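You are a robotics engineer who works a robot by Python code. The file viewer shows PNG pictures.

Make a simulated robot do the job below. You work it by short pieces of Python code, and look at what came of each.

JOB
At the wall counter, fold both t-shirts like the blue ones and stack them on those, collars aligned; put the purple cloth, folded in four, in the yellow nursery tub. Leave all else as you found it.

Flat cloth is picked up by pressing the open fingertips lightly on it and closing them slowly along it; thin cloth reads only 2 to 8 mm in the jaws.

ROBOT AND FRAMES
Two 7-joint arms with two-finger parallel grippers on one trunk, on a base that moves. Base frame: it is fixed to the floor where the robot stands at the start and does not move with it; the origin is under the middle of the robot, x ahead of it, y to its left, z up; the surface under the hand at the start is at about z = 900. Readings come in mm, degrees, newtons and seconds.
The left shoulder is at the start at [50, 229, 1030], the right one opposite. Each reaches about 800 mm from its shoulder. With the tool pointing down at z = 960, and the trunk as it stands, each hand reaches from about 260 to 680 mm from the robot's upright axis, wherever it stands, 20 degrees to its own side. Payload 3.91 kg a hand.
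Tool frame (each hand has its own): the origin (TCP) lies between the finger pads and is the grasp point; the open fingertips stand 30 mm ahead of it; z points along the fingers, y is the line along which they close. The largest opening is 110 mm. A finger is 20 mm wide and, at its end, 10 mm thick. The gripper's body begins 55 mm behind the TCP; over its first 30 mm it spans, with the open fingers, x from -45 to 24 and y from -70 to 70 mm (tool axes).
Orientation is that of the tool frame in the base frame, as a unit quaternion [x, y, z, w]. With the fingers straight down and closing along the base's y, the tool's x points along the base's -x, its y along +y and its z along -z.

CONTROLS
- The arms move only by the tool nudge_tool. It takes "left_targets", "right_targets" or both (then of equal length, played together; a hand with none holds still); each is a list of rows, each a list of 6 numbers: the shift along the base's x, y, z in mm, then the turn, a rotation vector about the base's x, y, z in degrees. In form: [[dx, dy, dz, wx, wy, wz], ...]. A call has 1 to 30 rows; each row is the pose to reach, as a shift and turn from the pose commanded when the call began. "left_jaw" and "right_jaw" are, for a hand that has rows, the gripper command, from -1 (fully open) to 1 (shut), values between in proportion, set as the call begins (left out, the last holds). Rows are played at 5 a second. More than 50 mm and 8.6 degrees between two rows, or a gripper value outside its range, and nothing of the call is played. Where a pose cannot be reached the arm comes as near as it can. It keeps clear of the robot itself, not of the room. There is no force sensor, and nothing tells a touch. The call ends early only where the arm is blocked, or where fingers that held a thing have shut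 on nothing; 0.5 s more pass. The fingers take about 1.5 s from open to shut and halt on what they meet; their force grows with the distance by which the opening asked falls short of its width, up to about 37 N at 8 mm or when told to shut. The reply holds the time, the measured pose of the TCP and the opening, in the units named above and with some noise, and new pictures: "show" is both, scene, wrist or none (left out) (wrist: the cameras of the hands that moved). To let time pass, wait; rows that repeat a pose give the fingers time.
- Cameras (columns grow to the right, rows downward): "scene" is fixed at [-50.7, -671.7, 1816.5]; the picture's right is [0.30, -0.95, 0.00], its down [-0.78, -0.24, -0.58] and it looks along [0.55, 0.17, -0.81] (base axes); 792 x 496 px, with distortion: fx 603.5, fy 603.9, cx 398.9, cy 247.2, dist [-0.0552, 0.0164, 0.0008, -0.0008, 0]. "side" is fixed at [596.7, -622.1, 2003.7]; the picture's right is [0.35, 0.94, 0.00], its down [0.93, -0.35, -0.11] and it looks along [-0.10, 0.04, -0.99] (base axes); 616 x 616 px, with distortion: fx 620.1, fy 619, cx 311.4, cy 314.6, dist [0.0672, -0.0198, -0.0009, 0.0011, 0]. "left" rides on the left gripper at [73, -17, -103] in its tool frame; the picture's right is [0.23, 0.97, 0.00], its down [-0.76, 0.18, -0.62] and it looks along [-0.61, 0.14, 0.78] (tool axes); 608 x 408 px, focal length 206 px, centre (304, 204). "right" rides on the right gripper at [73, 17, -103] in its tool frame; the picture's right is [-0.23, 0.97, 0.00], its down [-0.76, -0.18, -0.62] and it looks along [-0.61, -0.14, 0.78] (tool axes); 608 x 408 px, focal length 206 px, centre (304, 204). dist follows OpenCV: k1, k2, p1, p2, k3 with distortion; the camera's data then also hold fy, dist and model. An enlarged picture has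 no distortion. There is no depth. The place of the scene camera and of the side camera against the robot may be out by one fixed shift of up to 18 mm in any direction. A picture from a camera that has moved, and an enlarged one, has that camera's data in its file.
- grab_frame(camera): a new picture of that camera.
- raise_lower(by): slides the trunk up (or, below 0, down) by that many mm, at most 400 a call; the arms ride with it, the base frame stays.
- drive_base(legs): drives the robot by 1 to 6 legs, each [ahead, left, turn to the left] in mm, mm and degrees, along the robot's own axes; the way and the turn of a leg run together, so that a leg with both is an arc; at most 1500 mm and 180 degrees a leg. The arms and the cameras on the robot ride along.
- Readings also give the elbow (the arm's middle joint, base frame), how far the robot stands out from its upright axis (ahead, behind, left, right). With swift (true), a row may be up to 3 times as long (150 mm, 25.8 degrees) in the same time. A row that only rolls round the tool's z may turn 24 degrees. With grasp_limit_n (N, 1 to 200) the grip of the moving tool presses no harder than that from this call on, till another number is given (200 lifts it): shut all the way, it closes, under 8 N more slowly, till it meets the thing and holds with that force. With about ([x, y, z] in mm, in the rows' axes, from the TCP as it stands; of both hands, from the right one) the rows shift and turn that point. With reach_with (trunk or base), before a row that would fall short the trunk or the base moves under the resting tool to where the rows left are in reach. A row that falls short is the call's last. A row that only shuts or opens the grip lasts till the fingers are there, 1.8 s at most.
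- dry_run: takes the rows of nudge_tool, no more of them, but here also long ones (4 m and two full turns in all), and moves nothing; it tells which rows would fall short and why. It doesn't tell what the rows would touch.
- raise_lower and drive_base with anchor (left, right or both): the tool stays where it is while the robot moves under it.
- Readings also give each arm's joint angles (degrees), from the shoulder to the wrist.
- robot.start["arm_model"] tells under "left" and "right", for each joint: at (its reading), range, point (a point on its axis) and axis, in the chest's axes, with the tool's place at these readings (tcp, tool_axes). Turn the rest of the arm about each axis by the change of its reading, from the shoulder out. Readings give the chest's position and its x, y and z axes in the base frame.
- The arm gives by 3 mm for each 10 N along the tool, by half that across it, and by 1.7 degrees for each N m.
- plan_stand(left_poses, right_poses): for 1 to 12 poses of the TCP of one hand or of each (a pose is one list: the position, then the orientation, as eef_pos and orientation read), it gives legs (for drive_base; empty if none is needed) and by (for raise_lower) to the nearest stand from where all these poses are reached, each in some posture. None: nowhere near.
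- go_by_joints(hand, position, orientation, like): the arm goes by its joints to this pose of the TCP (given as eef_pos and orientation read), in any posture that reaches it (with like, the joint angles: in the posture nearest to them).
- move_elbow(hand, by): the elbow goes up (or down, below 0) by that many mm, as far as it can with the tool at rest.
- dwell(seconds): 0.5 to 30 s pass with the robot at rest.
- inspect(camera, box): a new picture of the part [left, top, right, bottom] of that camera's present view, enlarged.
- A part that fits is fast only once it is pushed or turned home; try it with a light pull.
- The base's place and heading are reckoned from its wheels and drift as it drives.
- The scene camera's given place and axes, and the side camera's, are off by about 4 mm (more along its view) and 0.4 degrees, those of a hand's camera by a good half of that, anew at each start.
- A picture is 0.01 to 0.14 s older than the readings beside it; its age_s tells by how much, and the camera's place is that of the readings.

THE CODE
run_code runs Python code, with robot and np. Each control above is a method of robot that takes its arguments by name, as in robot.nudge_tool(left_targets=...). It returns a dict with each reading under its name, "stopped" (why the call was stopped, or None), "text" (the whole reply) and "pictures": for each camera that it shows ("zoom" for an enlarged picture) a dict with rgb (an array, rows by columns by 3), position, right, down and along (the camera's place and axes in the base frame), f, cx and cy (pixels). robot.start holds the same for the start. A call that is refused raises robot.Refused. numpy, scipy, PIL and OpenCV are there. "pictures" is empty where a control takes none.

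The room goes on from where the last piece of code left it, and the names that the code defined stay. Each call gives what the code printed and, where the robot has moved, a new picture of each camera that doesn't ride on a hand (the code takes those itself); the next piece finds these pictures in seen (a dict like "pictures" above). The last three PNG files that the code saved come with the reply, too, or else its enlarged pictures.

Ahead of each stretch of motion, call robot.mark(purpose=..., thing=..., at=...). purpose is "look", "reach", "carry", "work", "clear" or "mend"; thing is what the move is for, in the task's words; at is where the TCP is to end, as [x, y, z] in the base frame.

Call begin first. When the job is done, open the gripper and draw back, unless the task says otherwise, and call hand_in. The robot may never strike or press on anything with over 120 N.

Request:
begin()

```text
The code runs in /workdir/runs/start0.
t: 0.0
left_eef_pos: [414.5, -36.6, 1095.4]
left_orientation: [0.0, 1.0, 0.0, -0.004]
left_gripper_width: 110.0
left_joint angles: [130.9, 3.7, -99.1, 71.2, -49.0, 98.1, -113.0]
left_elbow: [287.0, 230.0, 1230.8]
right_eef_pos: [387.5, -446.0, 1083.7]
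right_orientation: [0.004, 1.0, -0.002, 0.002]
right_gripper_width: 110.0
right_joint angles: [-7.5, 126.3, 18.6, 87.4, 125.8, -99.0, 9.3]
right_elbow: [93.0, -475.1, 1215.0]
trunk travel left (down, up): [-250.0, 253.0]
robot x, y, heading: [4.4, 1.5, -0.1]
stands out: [460.0, 300.0, 300.0, 540.0]
chest position: [0.2, -0.1, 1030.3]
chest axes: [[1.0, 0.0, 0.0], [0.0, 1.0, 0.0], [0.0, 0.0, 1.0]]
at 0 s; pictures: scene, side
```

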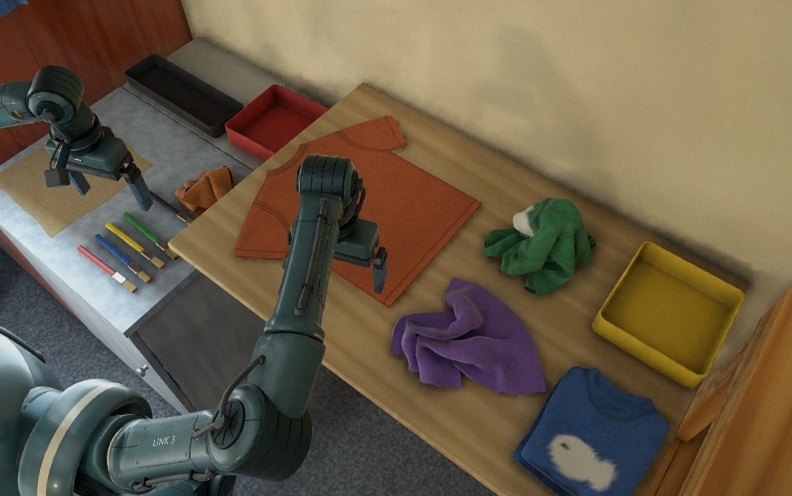

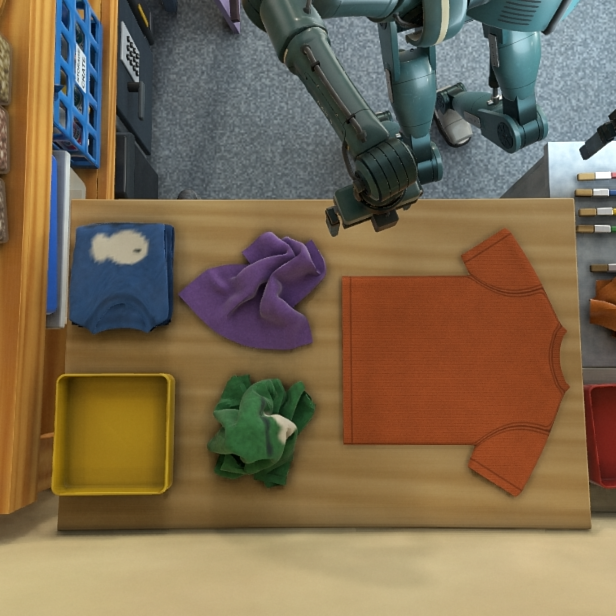

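```python
import numpy as np, cv2, json
from PIL import Image
print(robot.start.keys())
for k,v in robot.start.items():
    if k not in('pictures','text'): print(k, v)
for k,p in robot.start['pictures'].items():
    print(k,{a:(b if a!='rgb' else b.shape) for a,b in p.items()})
r=robot.inspect(camera='side',box=[50,200,200,350]); Image.fromarray(r['pictures']['zoom']['rgb']).save('a.png')
print({a:(b if a!='rgb' else b.shape) for a,b in r['pictures']['zoom'].items()})
r=robot.inspect(camera='scene',box=[490,340,690,496]); Image.fromarray(r['pictures']['zoom']['rgb']).save('b.png')
r=robot.inspect(camera='side',box=[170,210,350,500]); Image.fromarray(r['pictures']['zoom']['rgb']).save('c.png')
```

```text
dict_keys(['stopped', 'text', 't', 'left_eef_pos', 'left_orientation', 'left_gripper_width', 'left_joint angles', 'left_elbow', 'right_eef_pos', 'right_orientation', 'right_gripper_width', 'right_joint angles', 'right_elbow', 'trunk travel left (down, up)', 'robot x, y, heading', 'stands out', 'chest position', 'chest axes', 'pictures', 'arm_model'])
stopped None
t 0.0
left_eef_pos [414.5, -36.6, 1095.4]
left_orientation [0.0, 1.0, 0.0, -0.004]
left_gripper_width 110.0
left_joint angles [130.9, 3.7, -99.1, 71.2, -49.0, 98.1, -113.0]
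left_elbow [287.0, 230.0, 1230.8]
right_eef_pos [387.5, -446.0, 1083.7]
right_orientation [0.004, 1.0, -0.002, 0.002]
right_gripper_width 110.0
right_joint angles [-7.5, 126.3, 18.6, 87.4, 125.8, -99.0, 9.3]
right_elbow [93.0, -475.1, 1215.0]
trunk travel left (down, up) [-250.0, 253.0]
robot x, y, heading [4.4, 1.5, -0.1]
stands out [460.0, 300.0, 300.0, 540.0]
chest position [0.2, -0.1, 1030.3]
chest axes [[1.0, 0.0, 0.0], [0.0, 1.0, 0.0], [0.0, 0.0, 1.0]]
arm_model {'left': {'at': [130.9, 3.74, -99.07, 71.18, -49.02, 98.11, -112.96], 'range': [[-66.0, 170.0], [-23.0, 147.0], [-147.0, 147.0], [2.0, 144.0], [-164.0, 164.0], [-115.0, 115.0], [-172.0, 172.0]], 'point': [[50.0, 164.6, 0.0], [50.0, 229.0, 0.0], [120.1, 235.1, 60.8], [286.8, 229.5, 201.0], [337.3, 149.6, 227.1], [416.2, -36.4, 255.3], [415.8, -36.4, 200.3]], 'axis': [[0.0, -1.0, 0.0], [-0.6548, 0.0, 0.7558], [-0.7542, -0.0652, -0.6534], [0.6389, 0.1572, -0.7531], [-0.387, 0.9117, -0.138], [0.9209, 0.3897, -0.0083], [0.0088, 0.0004, 1.0]], 'slides': [False, False, False, False, False, False, False], 'tcp': [414.6, -36.5, 65.3], 'tool_axes': [[-1.0, 0.0004, 0.0088], [0.0004, 1.0, -0.0004], [-0.0088, -0.0004, -1.0]]}, 'right': {'at': [-7.49, 126.33, 18.63, 87.41, 125.82, -98.97, 9.27], 'range': [[-66.0, 170.0], [-23.0, 147.0], [-147.0, 147.0], [2.0, 144.0], [-164.0, 164.0], [-115.0, 115.0], [-172.0, 172.0]], 'point': [[50.0, -164.6, 0.0], [50.0, -229.0, 0.0], [57.2, -303.9, 54.6], [93.4, -474.9, 184.7], [187.7, -476.5, 211.5], [386.7, -445.4, 243.8], [386.9, -445.6, 188.8]], 'axis': [[0.0, -1.0, 0.0], [-0.9915, 0.0, 0.1303], [0.0772, -0.8056, 0.5874], [-0.2172, 0.5615, 0.7985], [0.9756, 0.1527, 0.158], [0.1541, -0.9881, 0.0037], [0.0027, -0.0033, -1.0]], 'slides': [False, False, False, False, False, False, False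], 'tcp': [387.2, -446.0, 53.8], 'tool_axes': [[-1.0, 0.007, -0.0028], [0.007, 1.0, -0.0033], [0.0027, -0.0033, -1.0]]}}
scene {'position': array([ -50.7, -671.7, 1816.5]), 'right': array([ 0.2968, -0.9549,  0.    ]), 'down': array([-0.7781, -0.2418, -0.5798]), 'along': array([ 0.5536,  0.1721, -0.8148]), 'f': 603.5, 'cx': 398.9, 'cy': 247.2, 'fy': 603.9, 'dist': array([-0.0552,  0.0164,  0.0008, -0.0008,  0.    ]), 'model': 'radial', 'age_s': 0.027, 'rgb': (496, 792, 3)}
right {'position': array([ 314.1, -427.2, 1186.8]), 'right': array([ 0.2347,  0.972 , -0.002 ]), 'down': array([ 0.7589, -0.182 ,  0.6253]), 'along': array([ 0.6074, -0.1483, -0.7804]), 'f': 205.9, 'cx': 304.0, 'cy': 204.0, 'age_s': 0.02, 'rgb': (408, 608, 3)}
left {'position': array([ 342.5,  -53.8, 1200.3]), 'right': array([-0.2259,  0.9741,  0.0023]), 'down': array([0.7677, 0.1766, 0.6159]), 'along': array([ 0.5996,  0.141 , -0.7878]), 'f': 205.9, 'cx': 304.0, 'cy': 204.0, 'age_s': 0.043, 'rgb': (408, 608, 3)}
side {'position': array([ 596.7, -622.1, 2003.7]), 'right': array([0.3485, 0.9373, 0.    ]), 'down': array([ 0.9319, -0.3464, -0.1076]), 'along': array([-0.1009,  0.0375, -0.9942]), 'f': 620.1, 'cx': 311.4, 'cy': 314.6, 'fy': 619.0, 'dist': array([ 0.0672, -0.0198, -0.0009,  0.0011,  0.    ]), 'model': 'radial', 'age_s': 0.034, 'rgb': (616, 616, 3)}
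{'position': array([ 596.7, -622.1, 2003.7]), 'right': array([0.3485, 0.9373, 0.    ]), 'down': array([ 0.9319, -0.3464, -0.1076]), 'along': array([-0.1009,  0.0375, -0.9942]), 'f': 2550.5, 'cx': 1068.6, 'cy': 470.1, 'age_s': 0.034, 'rgb': (616, 616, 3)}
at 0 s; pictures: a.png, b.png, c.png
```

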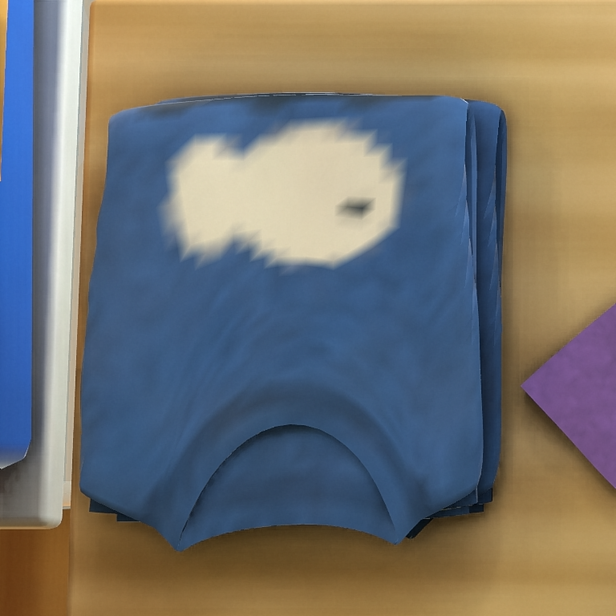

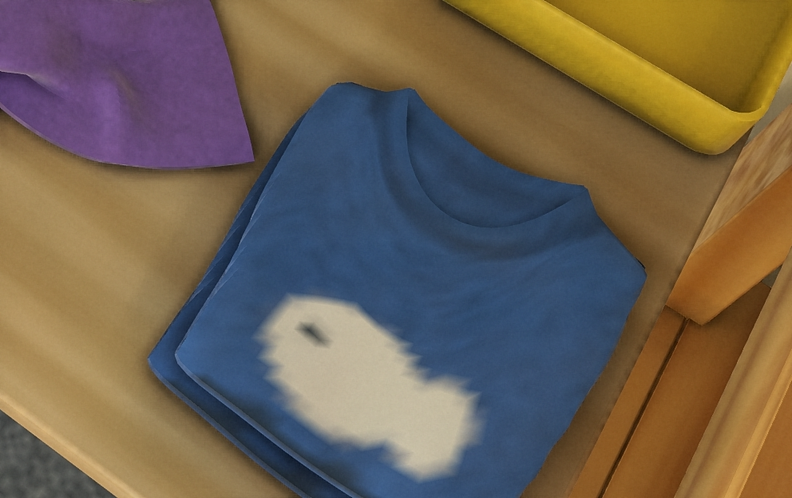

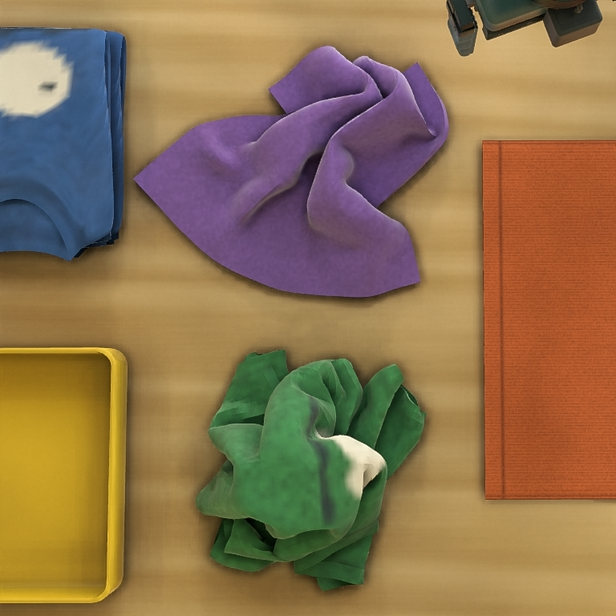

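```python
from scipy.spatial.transform import Rotation as Rot
def ray(p,uv):
    uv=np.atleast_2d(np.array(uv,float))
    fy=p.get('fy',p['f'])
    if p.get('dist') is not None:
        K=np.array([[p['f'],0,p['cx']],[0,fy,p['cy']],[0,0,1]])
        n=cv2.undistortPoints(uv.reshape(-1,1,2),K,np.array(p['dist'])).reshape(-1,2)
    else:
        n=np.c_[(uv[:,0]-p['cx'])/p['f'],(uv[:,1]-p['cy'])/fy]
    d=n[:,:1]*np.array(p['right'])+n[:,1:]*np.array(p['down'])+np.array(p['along'])
    return d
def bp(p,uv,z):
    d=ray(p,uv); o=np.array(p['position'])
    t=(z-o[2])/d[:,2]
    return np.squeeze(o+d*t[:,None])
def proj(p,X):
    X=np.atleast_2d(np.array(X,float))-np.array(p['position'])
    x=X@np.array(p['right']);y=X@np.array(p['down']);z=X@np.array(p['along'])
    z=np.where(z<1,np.nan,z)
    x=x/z;y=y/z
    if p.get('dist') is not None:
        k1,k2,p1,p2,k3=p['dist'];r2=x*x+y*y;c=1+k1*r2+k2*r2**2+k3*r2**3
        x,y=x*c+2*p1*x*y+p2*(r2+2*x*x), y*c+p1*(r2+2*y*y)+2*p2*x*y
    return np.squeeze(np.c_[p['f']*x+p['cx'],p.get('fy',p['f'])*y+p['cy']])
def tri(obs):
    A=np.zeros((3,3));b=np.zeros(3);L=[]
    for p,uv in obs:
        d=ray(p,uv)[0];d/=np.linalg.norm(d);o=np.array(p['position']);M=np.eye(3)-np.outer(d,d);A+=M;b+=M@o;L.append((M,o))
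    X=np.linalg.solve(A,b)
    return X.round(1),[round(float(np.linalg.norm(M@(X-o))),1) for M,o in L]
P0=robot.start['pictures']
sc,sd=P0['scene'],P0['side']
for n,a,b in [('tbl near left',(168,243),(574,198)),('tbl far left',(362,82),(591,528)),('hem near',(389,306),(342,277)),('hem far',(482,204),(344,444)),('sleeve near',(234,254),(507,228)),('sleeve far',(392,116),(517,496)),('purple tip',(547,392),(179,294))]:
    print(n,tri([(sc,a),(sd,b)]))
for uv in [(574,198),(591,528),(71,200),(58,529)]:
    print(uv,bp(sd,uv,900))
Image.fromarray(P0['left']['rgb']).resize((1216,816)).save('a.png');Image.fromarray(P0['right']['rgb']).resize((1216,816)).save('b.png')
r=robot.inspect(camera='side',box=[330,215,610,505]); Image.fromarray(r['pictures']['zoom']['rgb']).save('c.png')
```

```text
tbl near left (array([451. , -62.7, 901.9]), [1.8, 1.8])
tbl far left (array([ 988.8, -262.7,  906.9]), [3.2, 3.2])
hem near (array([ 441.1, -503.6,  910.7]), [2.6, 2.6])
hem far (array([ 717.4, -605.1,  903.3]), [1.5, 1.5])
sleeve near (array([ 461. , -197.4,  909.6]), [1.7, 1.7])
sleeve far (array([ 899.2, -361. ,  907.9]), [0.4, 0.4])
purple tip (array([ 368.4, -788.7,  905.8]), [0.4, 0.4])
(574, 198) [451.27496965 -63.76874977 900.        ]
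(591, 528) [ 991.42891728 -263.82190055  900.        ]
(71, 200) [ 137.88273767 -915.12903382  900.        ]
(58, 529) [  678.92729491 -1112.54469781   900.        ]
at 0 s; pictures: a.png, b.png, c.png
```

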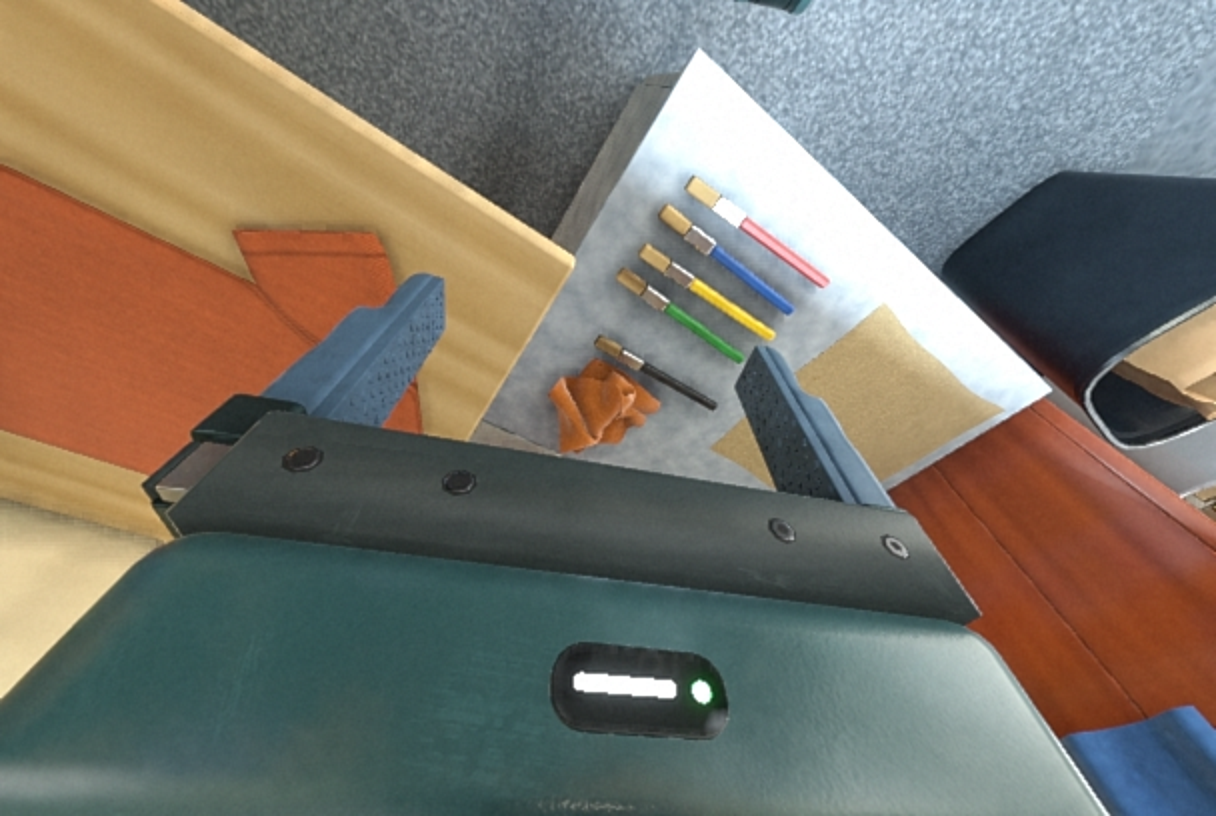

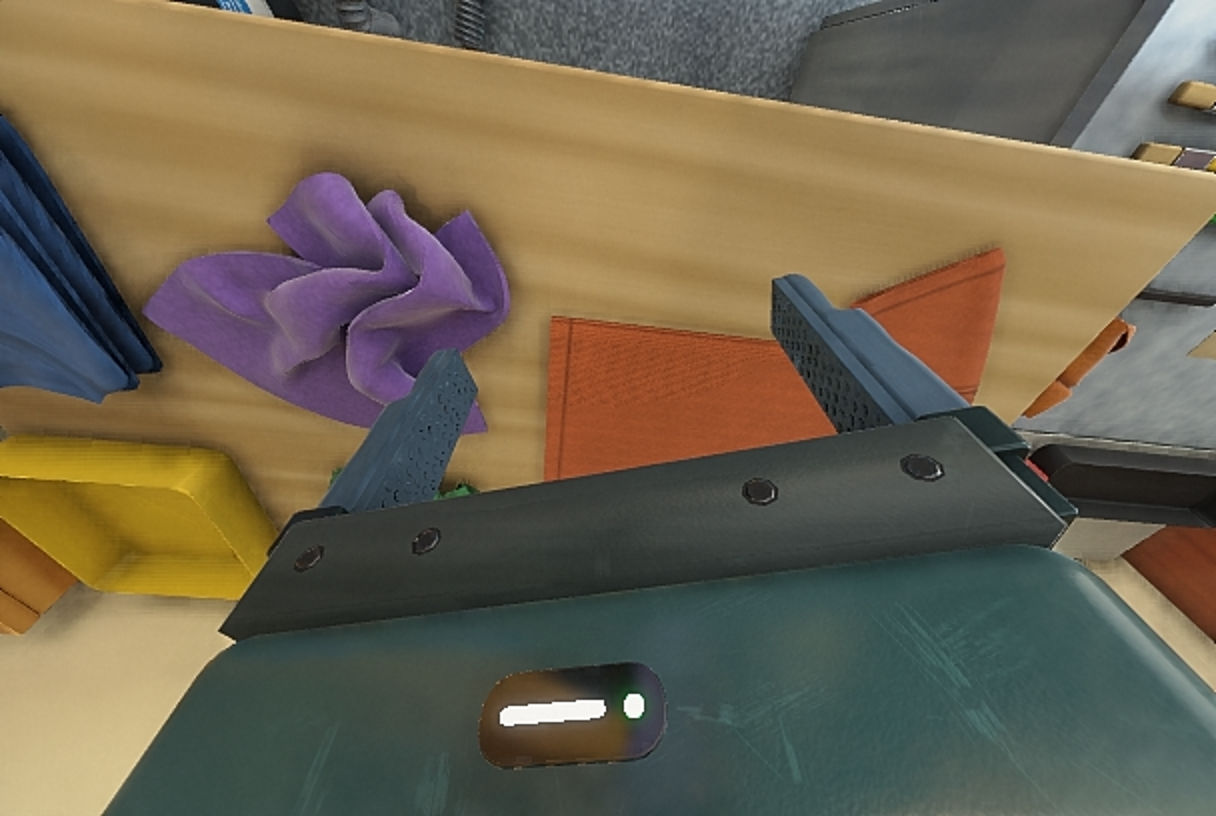

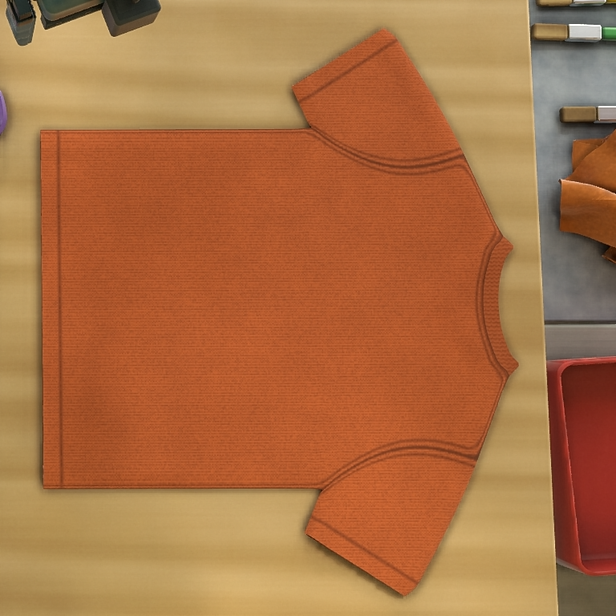

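```python
TH=np.radians(-20.2)
EA=np.array([np.cos(TH),np.sin(TH),0]);EB=np.array([-np.sin(TH),np.cos(TH),0]);EZ=np.array([0,0,1.])
RT=np.c_[EA,EB,EZ]
def W(p): return RT@np.array(p,float)      # table->base
def T(p): return np.array(p,float)@RT      # base->table
def ortho(p,z=903,ar=(400,1060),br=(-860,160),s=1.2,grid=50,name=None,marks=None):
    # picture: up = +a (wall), left = +b
    H=int((ar[1]-ar[0])*s);Wd=int((br[1]-br[0])*s)
    jj,ii=np.meshgrid(np.arange(Wd),np.arange(H))
    a=ar[1]-ii/s;b=br[1]-jj/s
    X=a[...,None]*EA+b[...,None]*EB+z*EZ
    uv=proj(p,X.reshape(-1,3)).reshape(H,Wd,2).astype(np.float32)
    uv=np.nan_to_num(uv,nan=-10)
    im=cv2.remap(np.ascontiguousarray(p['rgb']),uv[...,0],uv[...,1],cv2.INTER_CUBIC)
    raw=im.copy()
    if grid:
        ov=im.copy()
        for A in range(int(np.ceil(ar[0]/grid))*grid,int(ar[1])+1,grid):
            y=int(round((ar[1]-A)*s));cv2.line(ov,(0,y),(Wd,y),(255,255,255),1)
        for B in range(int(np.ceil(br[0]/grid))*grid,int(br[1])+1,grid):
            x=int(round((br[1]-B)*s));cv2.line(ov,(x,0),(x,H),(255,255,255),1)
        im=cv2.addWeighted(ov,0.25,im,0.75,0)
        for A in range(int(np.ceil(ar[0]/grid))*grid,int(ar[1])+1,grid):
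            y=int(round((ar[1]-A)*s));cv2.putText(im,str(A),(2,y-2),0,0.42,(0,255,255),1,cv2.LINE_AA)
        for B in range(int(np.ceil(br[0]/grid))*grid,int(br[1])+1,grid):
            x=int(round((br[1]-B)*s));cv2.putText(im,str(B),(x+1,12),0,0.42,(0,255,255),1,cv2.LINE_AA)
    for m in (marks or []):
        cv2.circle(im,(int(round((br[1]-m[1])*s)),int(round((ar[1]-m[0])*s))),4,(255,0,0),-1)
    if name: Image.fromarray(im).save(name)
    return raw
ortho(sd,name='a.png');ortho(sc,name='b.png')
r=robot.inspect(camera='side',box=[100,0,616,220]); Image.fromarray(r['pictures']['zoom']['rgb']).resize((1232,int(1232*r['pictures']['zoom']['rgb'].shape[0]/r['pictures']['zoom']['rgb'].shape[1]))).save('c.png')
```

```text
at 0 s; pictures: a.png, b.png, c.png
```

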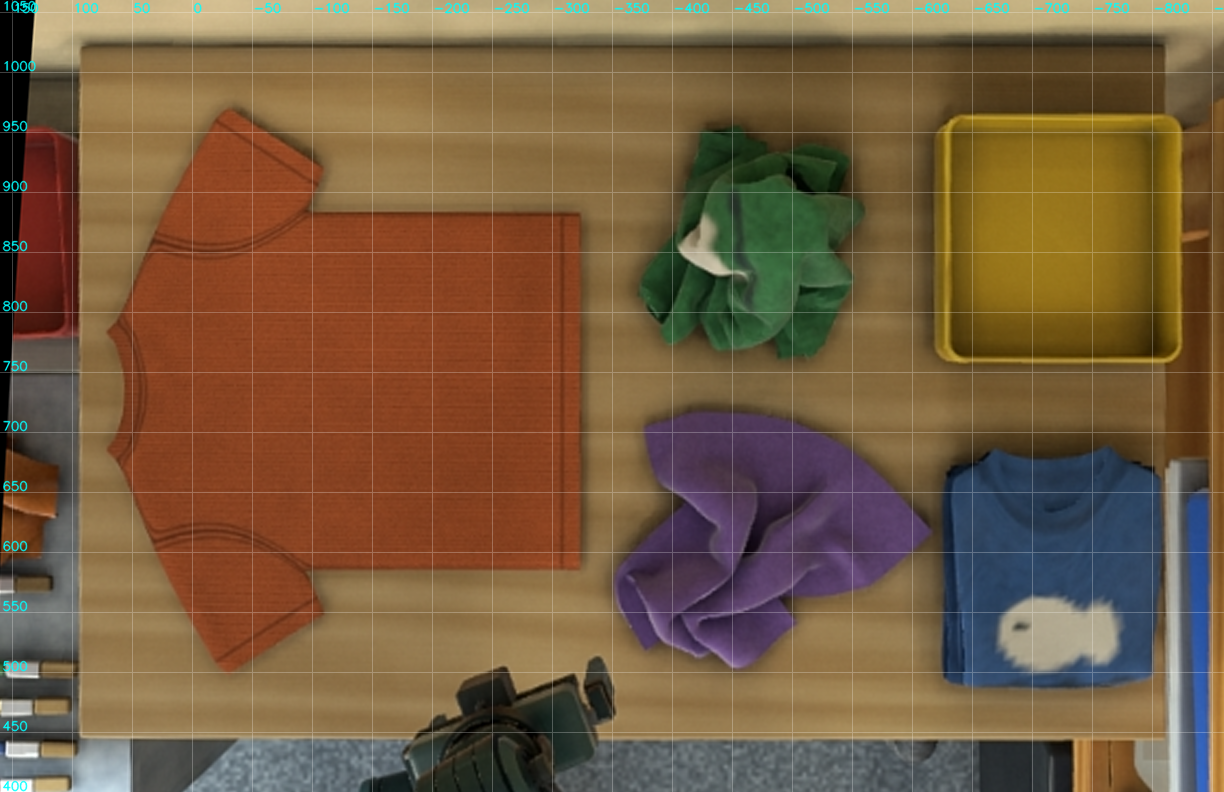

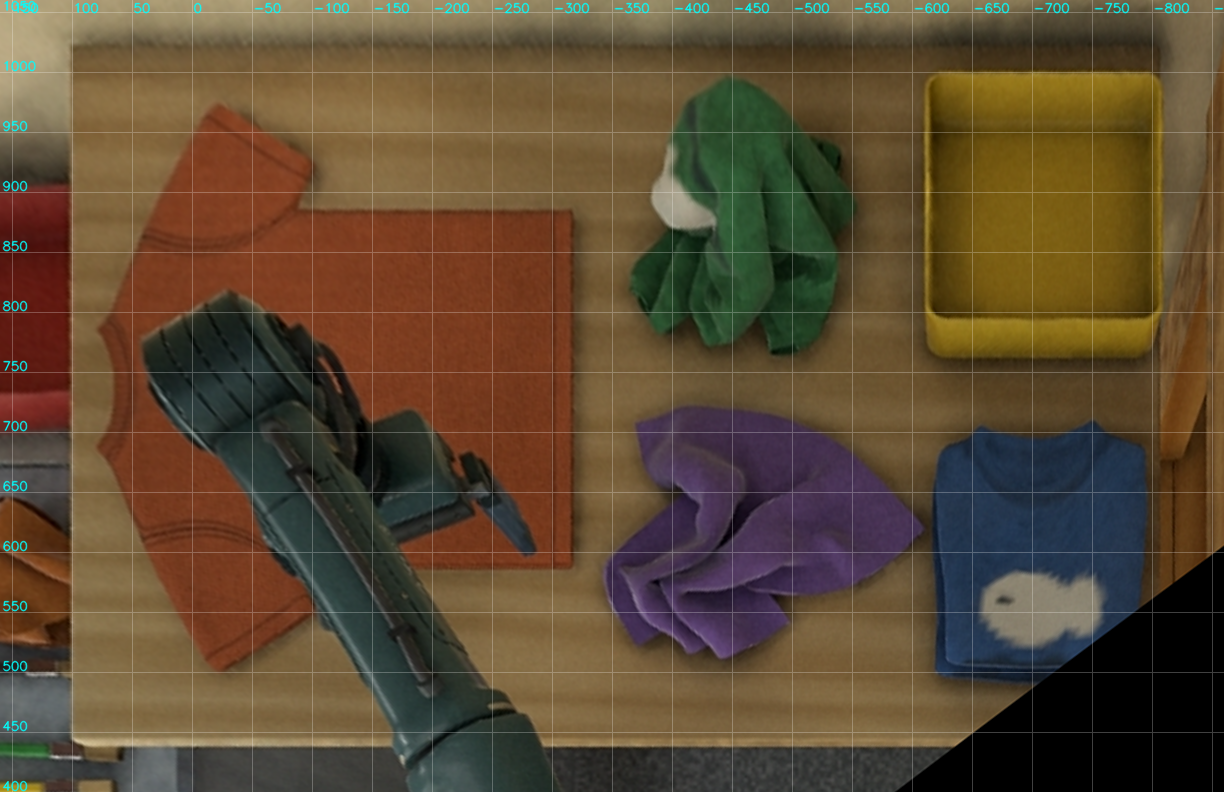

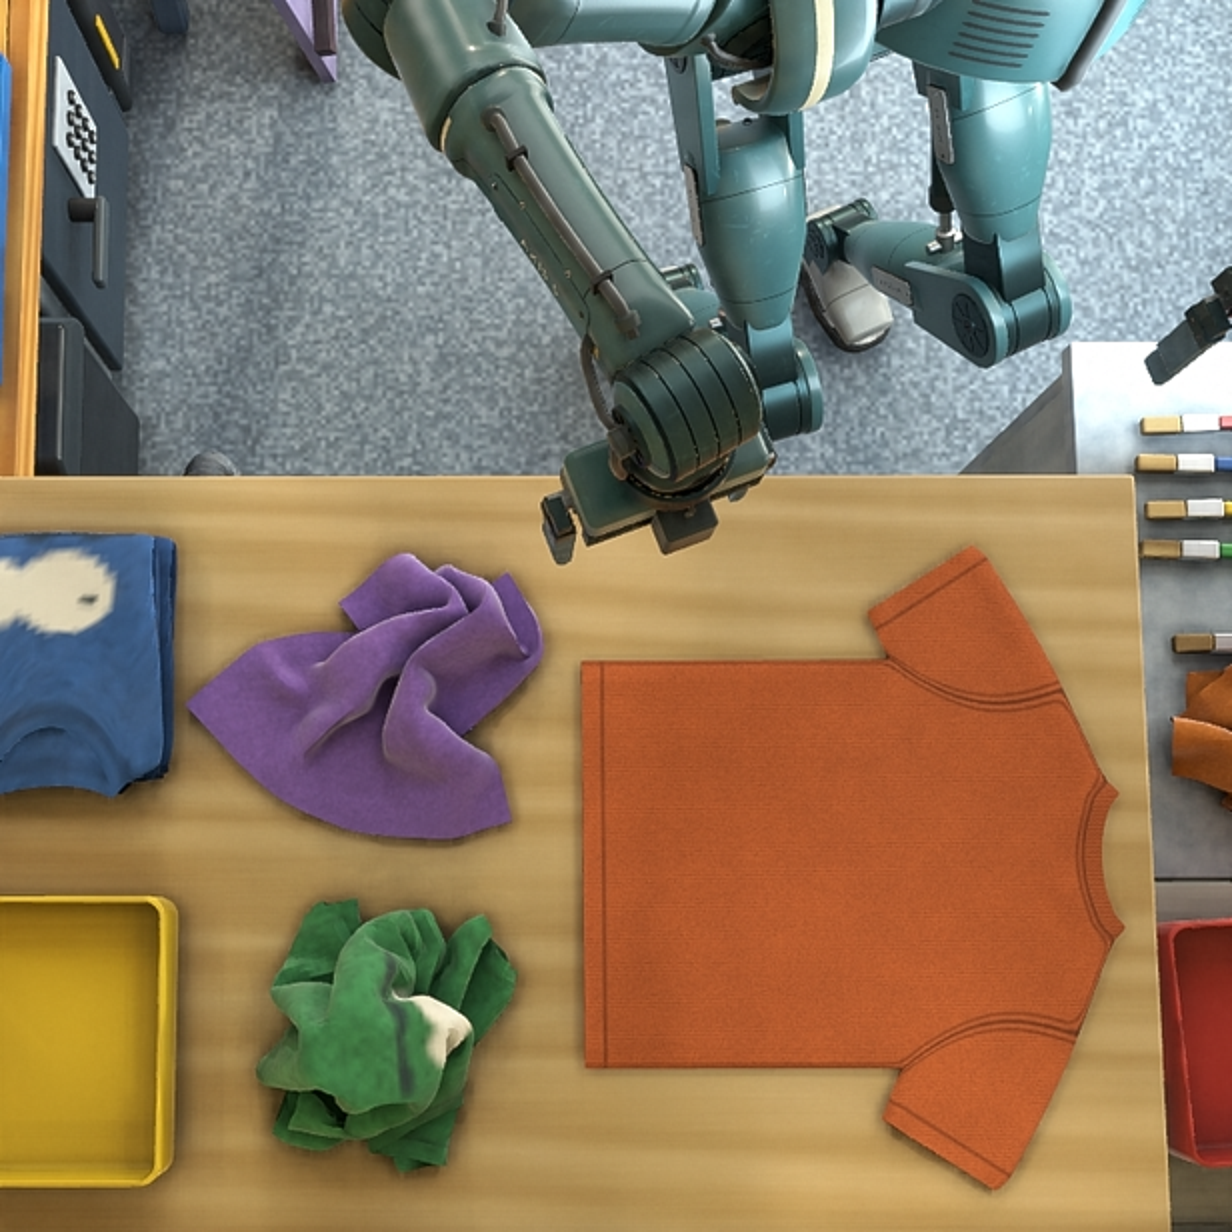

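```python
L0,R0=P0['left'],P0['right']
def tt(obs):
    X,e=tri(obs);return T(X).round(1),e
print('cab corner',tt([(sc,(124,333)),(sd,(549,142)),(L0,(349.5,24.5))]))
print('table corner L',T(bp(L0,(287,130),902)),T(bp(sd,(574,198),902)),T(bp(sc,(168,243),902)))
print('hem near R',T(bp(R0,(276,158),905)),T(bp(sd,(342,277),905)),T(bp(sc,(389,306),905)))
print('purple tip R',T(bp(R0,(71.5,156),905)),T(bp(sd,(179,294),905)),T(bp(sc,(547,392),905)))
print('sleeve R',T(bp(R0,(501,124),905)),T(bp(L0,(189,116),905)),T(bp(sd,(507,228),905)),T(bp(sc,(234,254),905)))
print('hem near',tt([(R0,(276,158)),(sd,(342,277)),(sc,(389,306))]))
print('purple tip',tt([(R0,(71.5,156)),(sd,(179,294)),(sc,(547,392))]))
r=robot.inspect(camera='side',box=[50,200,200,350]);z1=r['pictures']['zoom']
r=robot.inspect(camera='scene',box=[490,340,690,496]);z2=r['pictures']['zoom']
print('eye',tt([(z1,(355,208)),(z2,(313,333))]))
print('collar L',tt([(z1,(399,543)),(z2,(412,89))]))
print('collar R',tt([(z1,(180,550)),(z2,(585,186))]))
print('corner top',tt([(z1,(467,100)),(z2,(176,355))]))
print('corner bot',tt([(z1,(504,110)),(z2,(149,360))]))
r=robot.inspect(camera='side',box=[0,0,300,300]); Image.fromarray(r['pictures']['zoom']['rgb']).resize((1000,1000)).save('a.png')
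r=robot.inspect(camera='side',box=[0,300,300,600]); Image.fromarray(r['pictures']['zoom']['rgb']).resize((1000,1000)).save('b.png')
r=robot.inspect(camera='scene',box=[560,220,792,496]); Image.fromarray(r['pictures']['zoom']['rgb']).save('c.png')
```

```text
cab corner (array([283.5, 114.7, 757.4]), [3.7, 3.3, 5.2])
table corner L [435.25863965 101.90621106 902.        ] [446.13431266  95.11938624 902.        ] [444.2481822   98.87845395 902.        ]
hem near R [ 584.37662913 -318.47616598  905.        ] [ 588.12158224 -322.32932857  905.        ] [ 589.38984527 -315.81422436  905.        ]
purple tip R [ 616.3998135  -619.52173279  905.        ] [ 618.06459476 -613.51228671  905.        ] [ 618.21771632 -612.53431923  905.        ]
sleeve R [499.93652675 -21.61578436 905.        ] [491.10758484 -19.72061482 905.        ] [500.62275484 -26.12891815 905.        ] [501.85419895 -21.18320139 905.        ]
hem near (array([ 587.1, -319.2,  905.4]), [2.7, 3.4, 3.3])
purple tip (array([ 616.4, -613.5,  908.5]), [2.8, 2.3, 0.9])
eye (array([ 546. , -678. ,  939.5]), [2.0, 2.0])
collar L (array([ 688.3, -658.2,  932.9]), [1.2, 1.2])
collar R (array([ 691.4, -748.7,  936.9]), [1.4, 1.4])
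corner top (array([ 499. , -632.2,  937.8]), [1.7, 1.7])
corner bot (array([ 497.4, -622.2,  913.8]), [1.2, 1.2])
at 0 s; pictures: a.png, b.png, c.png
```

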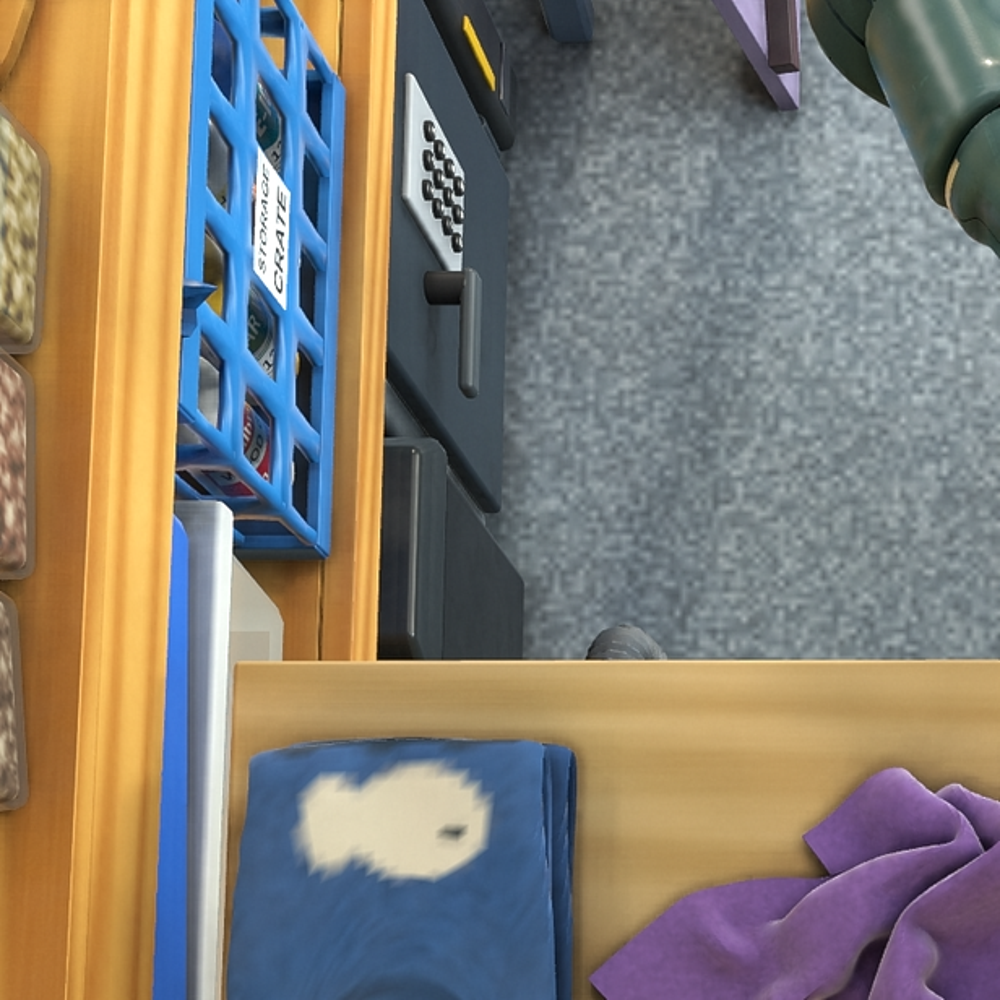

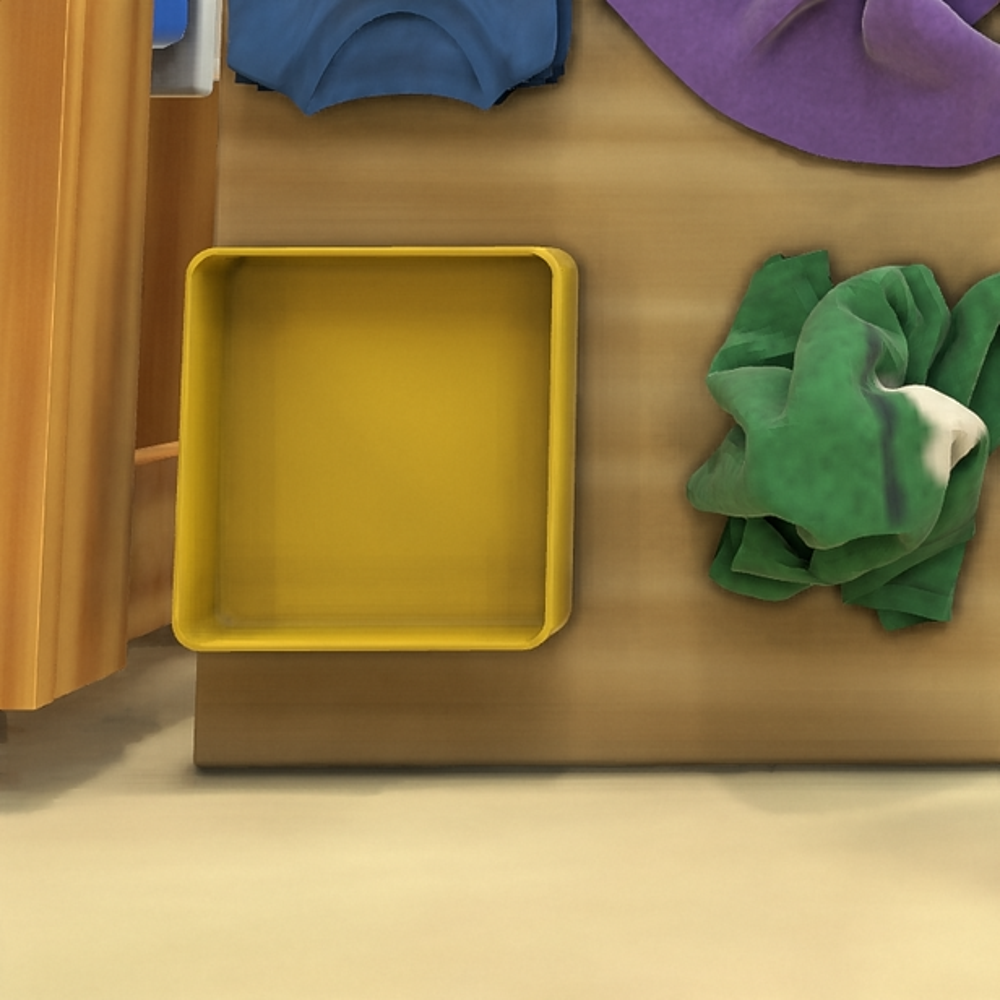

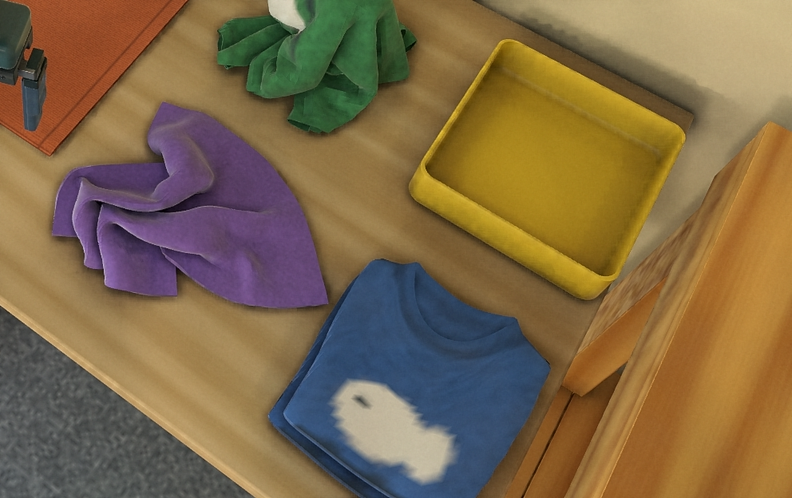

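```python
from scipy.optimize import least_squares
AM=robot.start['arm_model']
def fk(h,q):
    m=AM[h];R=np.eye(3);t=np.zeros(3);pts=[]
    for i in range(7):
        p=np.array(m['point'][i]);ax=np.array(m['axis'][i]);ax=ax/np.linalg.norm(ax)
        pts.append(R@p+t)
        Ri=Rot.from_rotvec(ax*np.radians(q[i]-m['at'][i])).as_matrix()
        t=R@(p-Ri@p)+t;R=R@Ri
    return R@np.array(m['tcp'])+t, R@np.array(m['tool_axes']).T, np.array(pts)
for h in('left','right'):
    p,R,pts=fk(h,AM[h]['at']);print(p,np.linalg.norm(pts[3]-pts[1]),np.linalg.norm(pts[5]-pts[3]),np.linalg.norm(p-pts[5]))
    p,R,pts=fk(h,[0,0,0,2,0,0,0]);print(p.round(),R.round(2),pts.round())
for z in (350,450,550): print('knees',z,bp(sd,(522,140),z).round(),bp(sd,(430,168),z).round())
print('foot',bp(sd,(462,145),0).round())
for z in (950,1050,1150): print('chest front',z,bp(sd,(545,35),z).round())
print('shelf corner',tt([(sc,(786,288)),(sd,(39,501))]),tt([(sc,(792,293)),(sd,(10,513))]))
print('tub',tt([(sc,(645,242)),(sd,(165,492))]),tt([(sc,(744,293)),(sd,(54,493))]),tt([(sc,(702,377)),(sd,(58,376))]))
for z in (0,200,400): print('grey thing',z,T(bp(sd,(187,195),z)).round(),T(bp(R0,(180,10),z)).round(),T(bp(R0,(235,10),z)).round())
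ortho(z1,z=936,ar=(460,720),br=(-840,-580),s=3,grid=20,name='a.png')
r=robot.inspect(camera='right',box=[60,0,460,120]); Image.fromarray(r['pictures']['zoom']['rgb']).resize((1216,816)).save('b.png')
r=robot.inspect(camera='scene',box=[0,250,400,496]); Image.fromarray(r['pictures']['zoom']['rgb']).save('c.png')
```

```text
[414.6 -36.5  65.3] 310.60503859403184 300.6587101681905 190.0067630375298
[  67.  229. -800.] [[-1.   -0.    0.03]
 [-0.    1.   -0.  ]
 [-0.03 -0.   -1.  ]] [[  50.  165.    0.]
 [  50.  229.    0.]
 [  50.  229.  -93.]
 [  70.  229. -310.]
 [  53.  229. -407.]
 [  61.  229. -610.]
 [  62.  229. -665.]]
[ 387.2 -446.    53.8] 310.5872824183244 300.6458880477163 190.0016052563767
[  67. -229. -800.] [[-1.   -0.    0.04]
 [-0.    1.   -0.  ]
 [-0.04 -0.   -1.  ]] [[  50. -165.    0.]
 [  50. -229.    0.]
 [  50. -229.  -93.]
 [  70. -229. -310.]
 [  53. -229. -407.]
 [  61. -229. -610.]
 [  63. -229. -665.]]
knees 350 [179. 146. 350.] [ 163. -115.  350.]
knees 450 [204.  99. 450.] [ 190. -146.  450.]
knees 550 [230.  53. 550.] [ 216. -177.  550.]
foot [ 36. 119.  -0.]
chest front 950 [169. -26. 950.]
chest front 1050 [ 210.  -82. 1050.]
chest front 1150 [ 250. -139. 1150.]
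shelf corner (array([ 964.3, -826.4,  987. ]), [18.0, 18.0]) (array([ 978.5, -856. ,  978.8]), [1.2, 1.2])
tub (array([ 953.5, -617.5,  948.6]), [2.3, 2.3]) (array([ 952.5, -797.1,  953.9]), [0.9, 0.9]) (array([ 762.3, -797.6,  954.7]), [2.7, 2.7])
grey thing 0 [ 159. -787.    0.] [ 408. -825.    0.] [ 381. -594.    0.]
grey thing 200 [ 220. -746.  200.] [ 414. -735.  200.] [ 392. -544.  200.]
grey thing 400 [ 282. -705.  400.] [ 420. -645.  400.] [ 402. -493.  400.]
at 0 s; pictures: a.png, b.png, c.png
```

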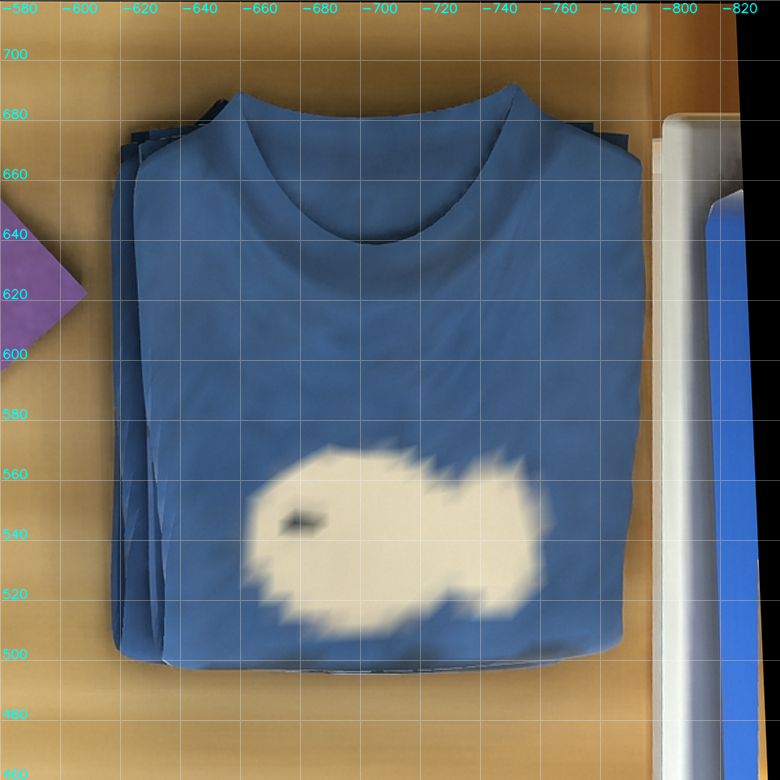

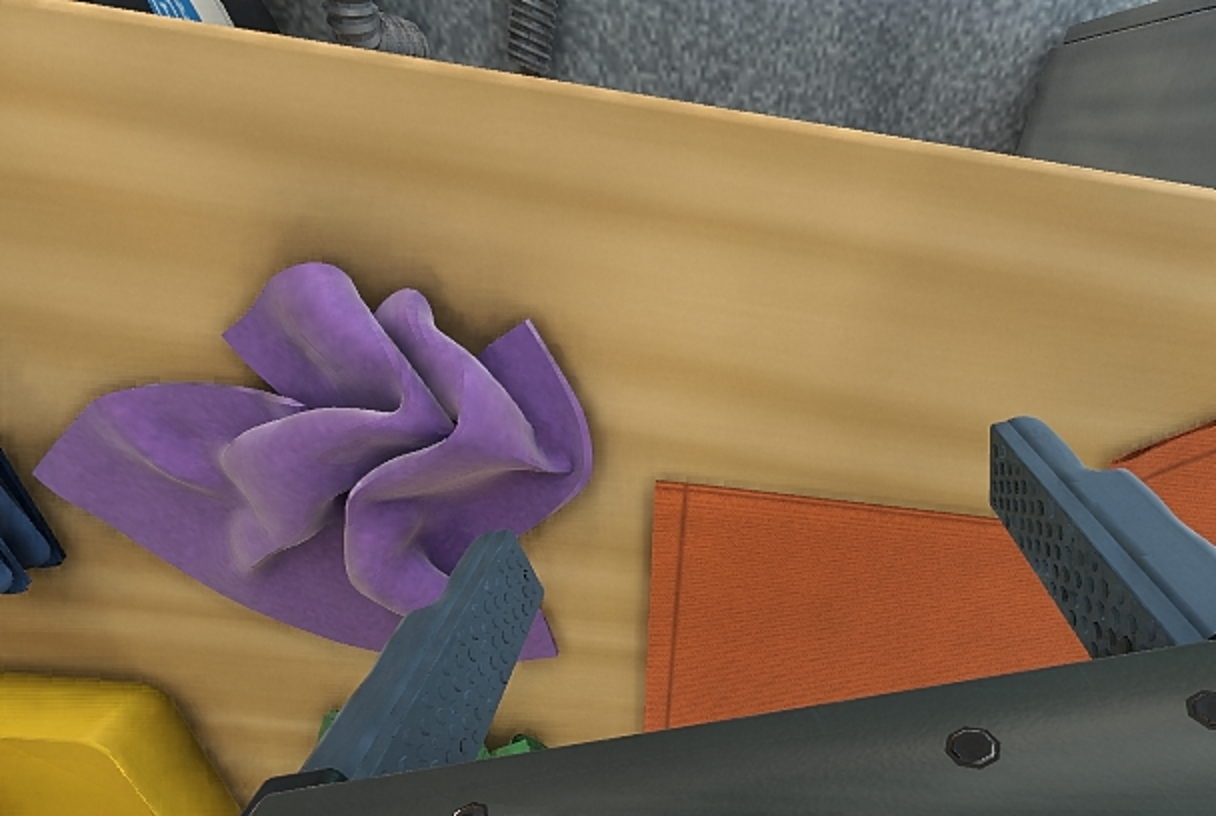

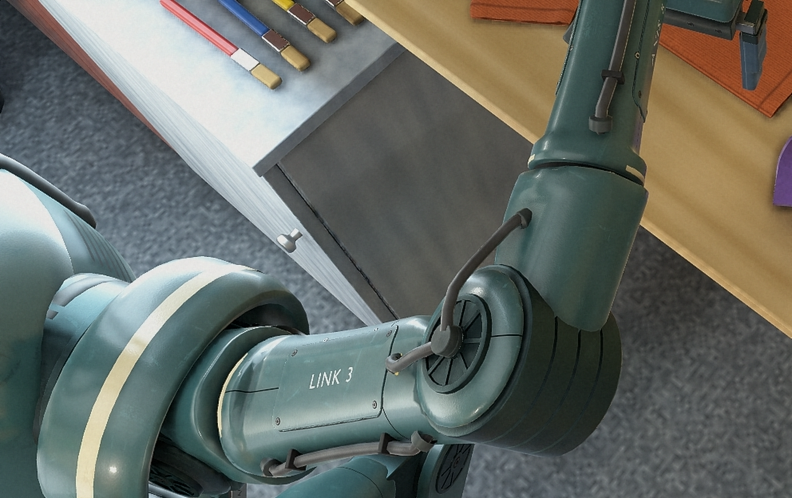

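```python
RD=np.array([[-1,0,0],[0,1,0],[0,0,-1.]])
def ori(yaw=0,tilt=0,roll=0):
    """table-frame tool orientation. tilt>0: fingers point to +a (before yaw); roll>0: fingers point to +b (before yaw)"""
    return (Rot.from_euler('z',yaw,degrees=True)*Rot.from_euler('y',-tilt,degrees=True)*Rot.from_euler('x',roll,degrees=True)).as_matrix()@RD
def ik(h,p,R,q0=None,reg=0.02):
    m=AM[h];rg=np.array(m['range']);q0=np.array(q0 if q0 is not None else m['at'],float)
    mid=rg.mean(1);hw=(rg[:,1]-rg[:,0])/2
    def f(q):
        pp,RR,_=fk(h,q)
        return np.r_[pp-p,Rot.from_matrix(RR@R.T).as_rotvec()*300,reg*(q-q0)*0.2,1.5*((q-mid)/hw)**5]
    s=least_squares(f,np.clip(q0,rg[:,0]+1,rg[:,1]-1),bounds=(rg[:,0],rg[:,1]),max_nfev=60)
    e=f(s.x);return s.x,np.linalg.norm(e[:6]),np.min(np.minimum(s.x-rg[:,0],rg[:,1]-s.x))
def chk(h,stand,tip,R,q0=None):
    a,b,hd,zc=stand
    Rz=Rot.from_euler('z',hd,degrees=True).as_matrix()
    p=np.array(tip,float)-30*R[:,2]
    pc=Rz.T@(p-np.array([a,b,zc]));Rc=Rz.T@R
    q,e,mg=ik(h,pc,Rc,q0)
    el=Rz@fk(h,q)[2][3]+np.array([a,b,zc])
    return q,e,mg,el
for stand in [(200,-190,0,1130),(220,-190,0,1180),(220,-190,0,1230)]:
    print(stand)
    for h,seq in [('left',[((935,-42,903),ori(0,25)),((820,-42,1020),ori(0,35)),((700,-42,915),ori(0,40)),((535,-42,903),ori(0,0)),((765,-42,915),ori(0,-25)),((800,-300,903),ori(-90,0))]),('right',[((872,-295,903),ori(0,15)),((765,-295,915),ori(0,40)),((598,-295,903),ori(0,10)),((700,-295,915),ori(0,-35)),((670,30,915),ori(90,0))])]:
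        q=None
        for tip,R in seq:
            q,e,mg,el=chk(h,stand,tip,R,q);print(' ',h,tip,q.round(),round(e,1),round(mg),el.round())
```

```text
(200, -190, 0, 1130)
  left (935, -42, 903) [  89.    7.  -97.   31.  -95.   63. -153.] 0.0 19 [ 560.   60. 1124.]
  left (820, -42, 1020) [ 105.   34.  -98.   91. -108.   71. -119.] 0.0 44 [ 510.  196. 1195.]
  left (700, -42, 915) [  94.   45. -104.  124. -135.   75.  -91.] 0.0 20 [ 484.  243. 1142.]
  left (535, -42, 903) [ 100.   46. -102.  130.  -88.   82.  -98.] 0.0 14 [ 475.  250. 1165.]
  left (765, -42, 915) [  90.   -3. -105.    9.  -70.  112. -167.] 2.0 3 [ 558.    2. 1123.]
  left (800, -300, 903) [ 103.   -5. -114.   76.  -90.   63. -172.] 161.0 0 [ 551.   -6. 1190.]
  right (872, -295, 903) [-66. 147.  55.  88.  99. -51.  50.] 119.1 0 [ 500. -574. 1229.]
  right (765, -295, 915) [-66. 147.  54. 112.  56. -54.  94.] 33.2 0 [ 500. -574. 1229.]
  right (598, -295, 903) [-66. 147.  62. 122.  90. -66.  86.] 4.0 0 [ 500. -573. 1231.]
  right (700, -295, 915) [-66. 147.  55.  87. 135. -85.  42.] 125.8 0 [ 500. -574. 1229.]
  right (670, 30, 915) [-66. 147.  71. 116. 104. -52. -11.] 288.5 0 [ 500. -572. 1234.]
(220, -190, 0, 1180)
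  left (935, -42, 903) [  86.   13. -100.   43.  -99.   58. -145.] 0.0 27 [ 576.   88. 1154.]
  left (820, -42, 1020) [ 100.   37.  -99.   98. -115.   70. -113.] 0.0 45 [ 528.  208. 1220.]
  left (700, -42, 915) [  87.   45. -108.  126. -145.   74.  -86.] 0.0 18 [ 504.  243. 1163.]
  left (535, -42, 903) [  89.   47. -102.  132.  -99.   81.  -94.] 0.0 12 [ 496.  252. 1173.]
  left (765, -42, 915) [  88.    7. -108.   32.  -66.  102. -156.] 0.0 13 [ 580.   60. 1165.]
  left (800, -300, 903) [ 101.   -7. -119.   76.  -90.   58. -172.] 144.3 0 [ 572.  -16. 1227.]
  right (872, -295, 903) [-66. 147.  50.  92.  97. -45.  54.] 122.7 0 [ 520. -575. 1277.]
  right (765, -295, 915) [-66. 147.  47. 116.  48. -50. 103.] 49.5 0 [ 520. -576. 1277.]
  right (598, -295, 903) [-66. 147.  53. 127.  82. -58.  92.] 20.2 0 [ 520. -574. 1278.]
  right (700, -295, 915) [-66. 147.  50.  92. 135. -77.  41.] 128.7 0 [ 520. -575. 1277.]
  right (670, 30, 915) [-66. 147.  67. 119. 101. -48.  -9.] 295.2 0 [ 520. -572. 1283.]
(220, -190, 0, 1230)
  left (935, -42, 903) [  81.   10. -100.   37. -100.   54. -147.] 0.0 25 [ 574.   73. 1176.]
  left (820, -42, 1020) [  94.   36. -100.   97. -121.   67. -110.] 0.0 43 [ 531.  207. 1244.]
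  left (700, -42, 915) [  82.   43. -111.  121. -152.   71.  -83.] 0.0 12 [ 507.  235. 1187.]
  left (535, -42, 903) [  79.   46. -102.  129. -109.   80.  -94.] 0.0 15 [ 493.  250. 1183.]
  left (765, -42, 915) [  81.    4. -103.   24.  -73.  100. -160.] 0.0 12 [ 577.   41. 1180.]
  left (800, -300, 903) [  98.  -10. -127.   73.  -90.   51. -172.] 140.6 0 [ 571.  -30. 1261.]
  right (872, -295, 903) [-66. 147.  44.  94.  95. -39.  57.] 143.8 0 [ 520. -576. 1326.]
  right (765, -295, 915) [-66. 147.  40. 116.  41. -44. 109.] 77.0 0 [ 520. -577. 1325.]
  right (598, -295, 903) [-66. 147.  44. 127.  75. -49.  94.] 45.0 0 [ 520. -576. 1326.]
  right (700, -295, 915) [-66. 147.  44.  94. 135. -70.  39.] 148.1 0 [ 520. -576. 1326.]
  right (670, 30, 915) [-66. 147.  62. 120.  99. -44.  -9.] 310.1 0 [ 520. -573. 1331.]
at 0 s; pictures: none, as the robot has not moved
```

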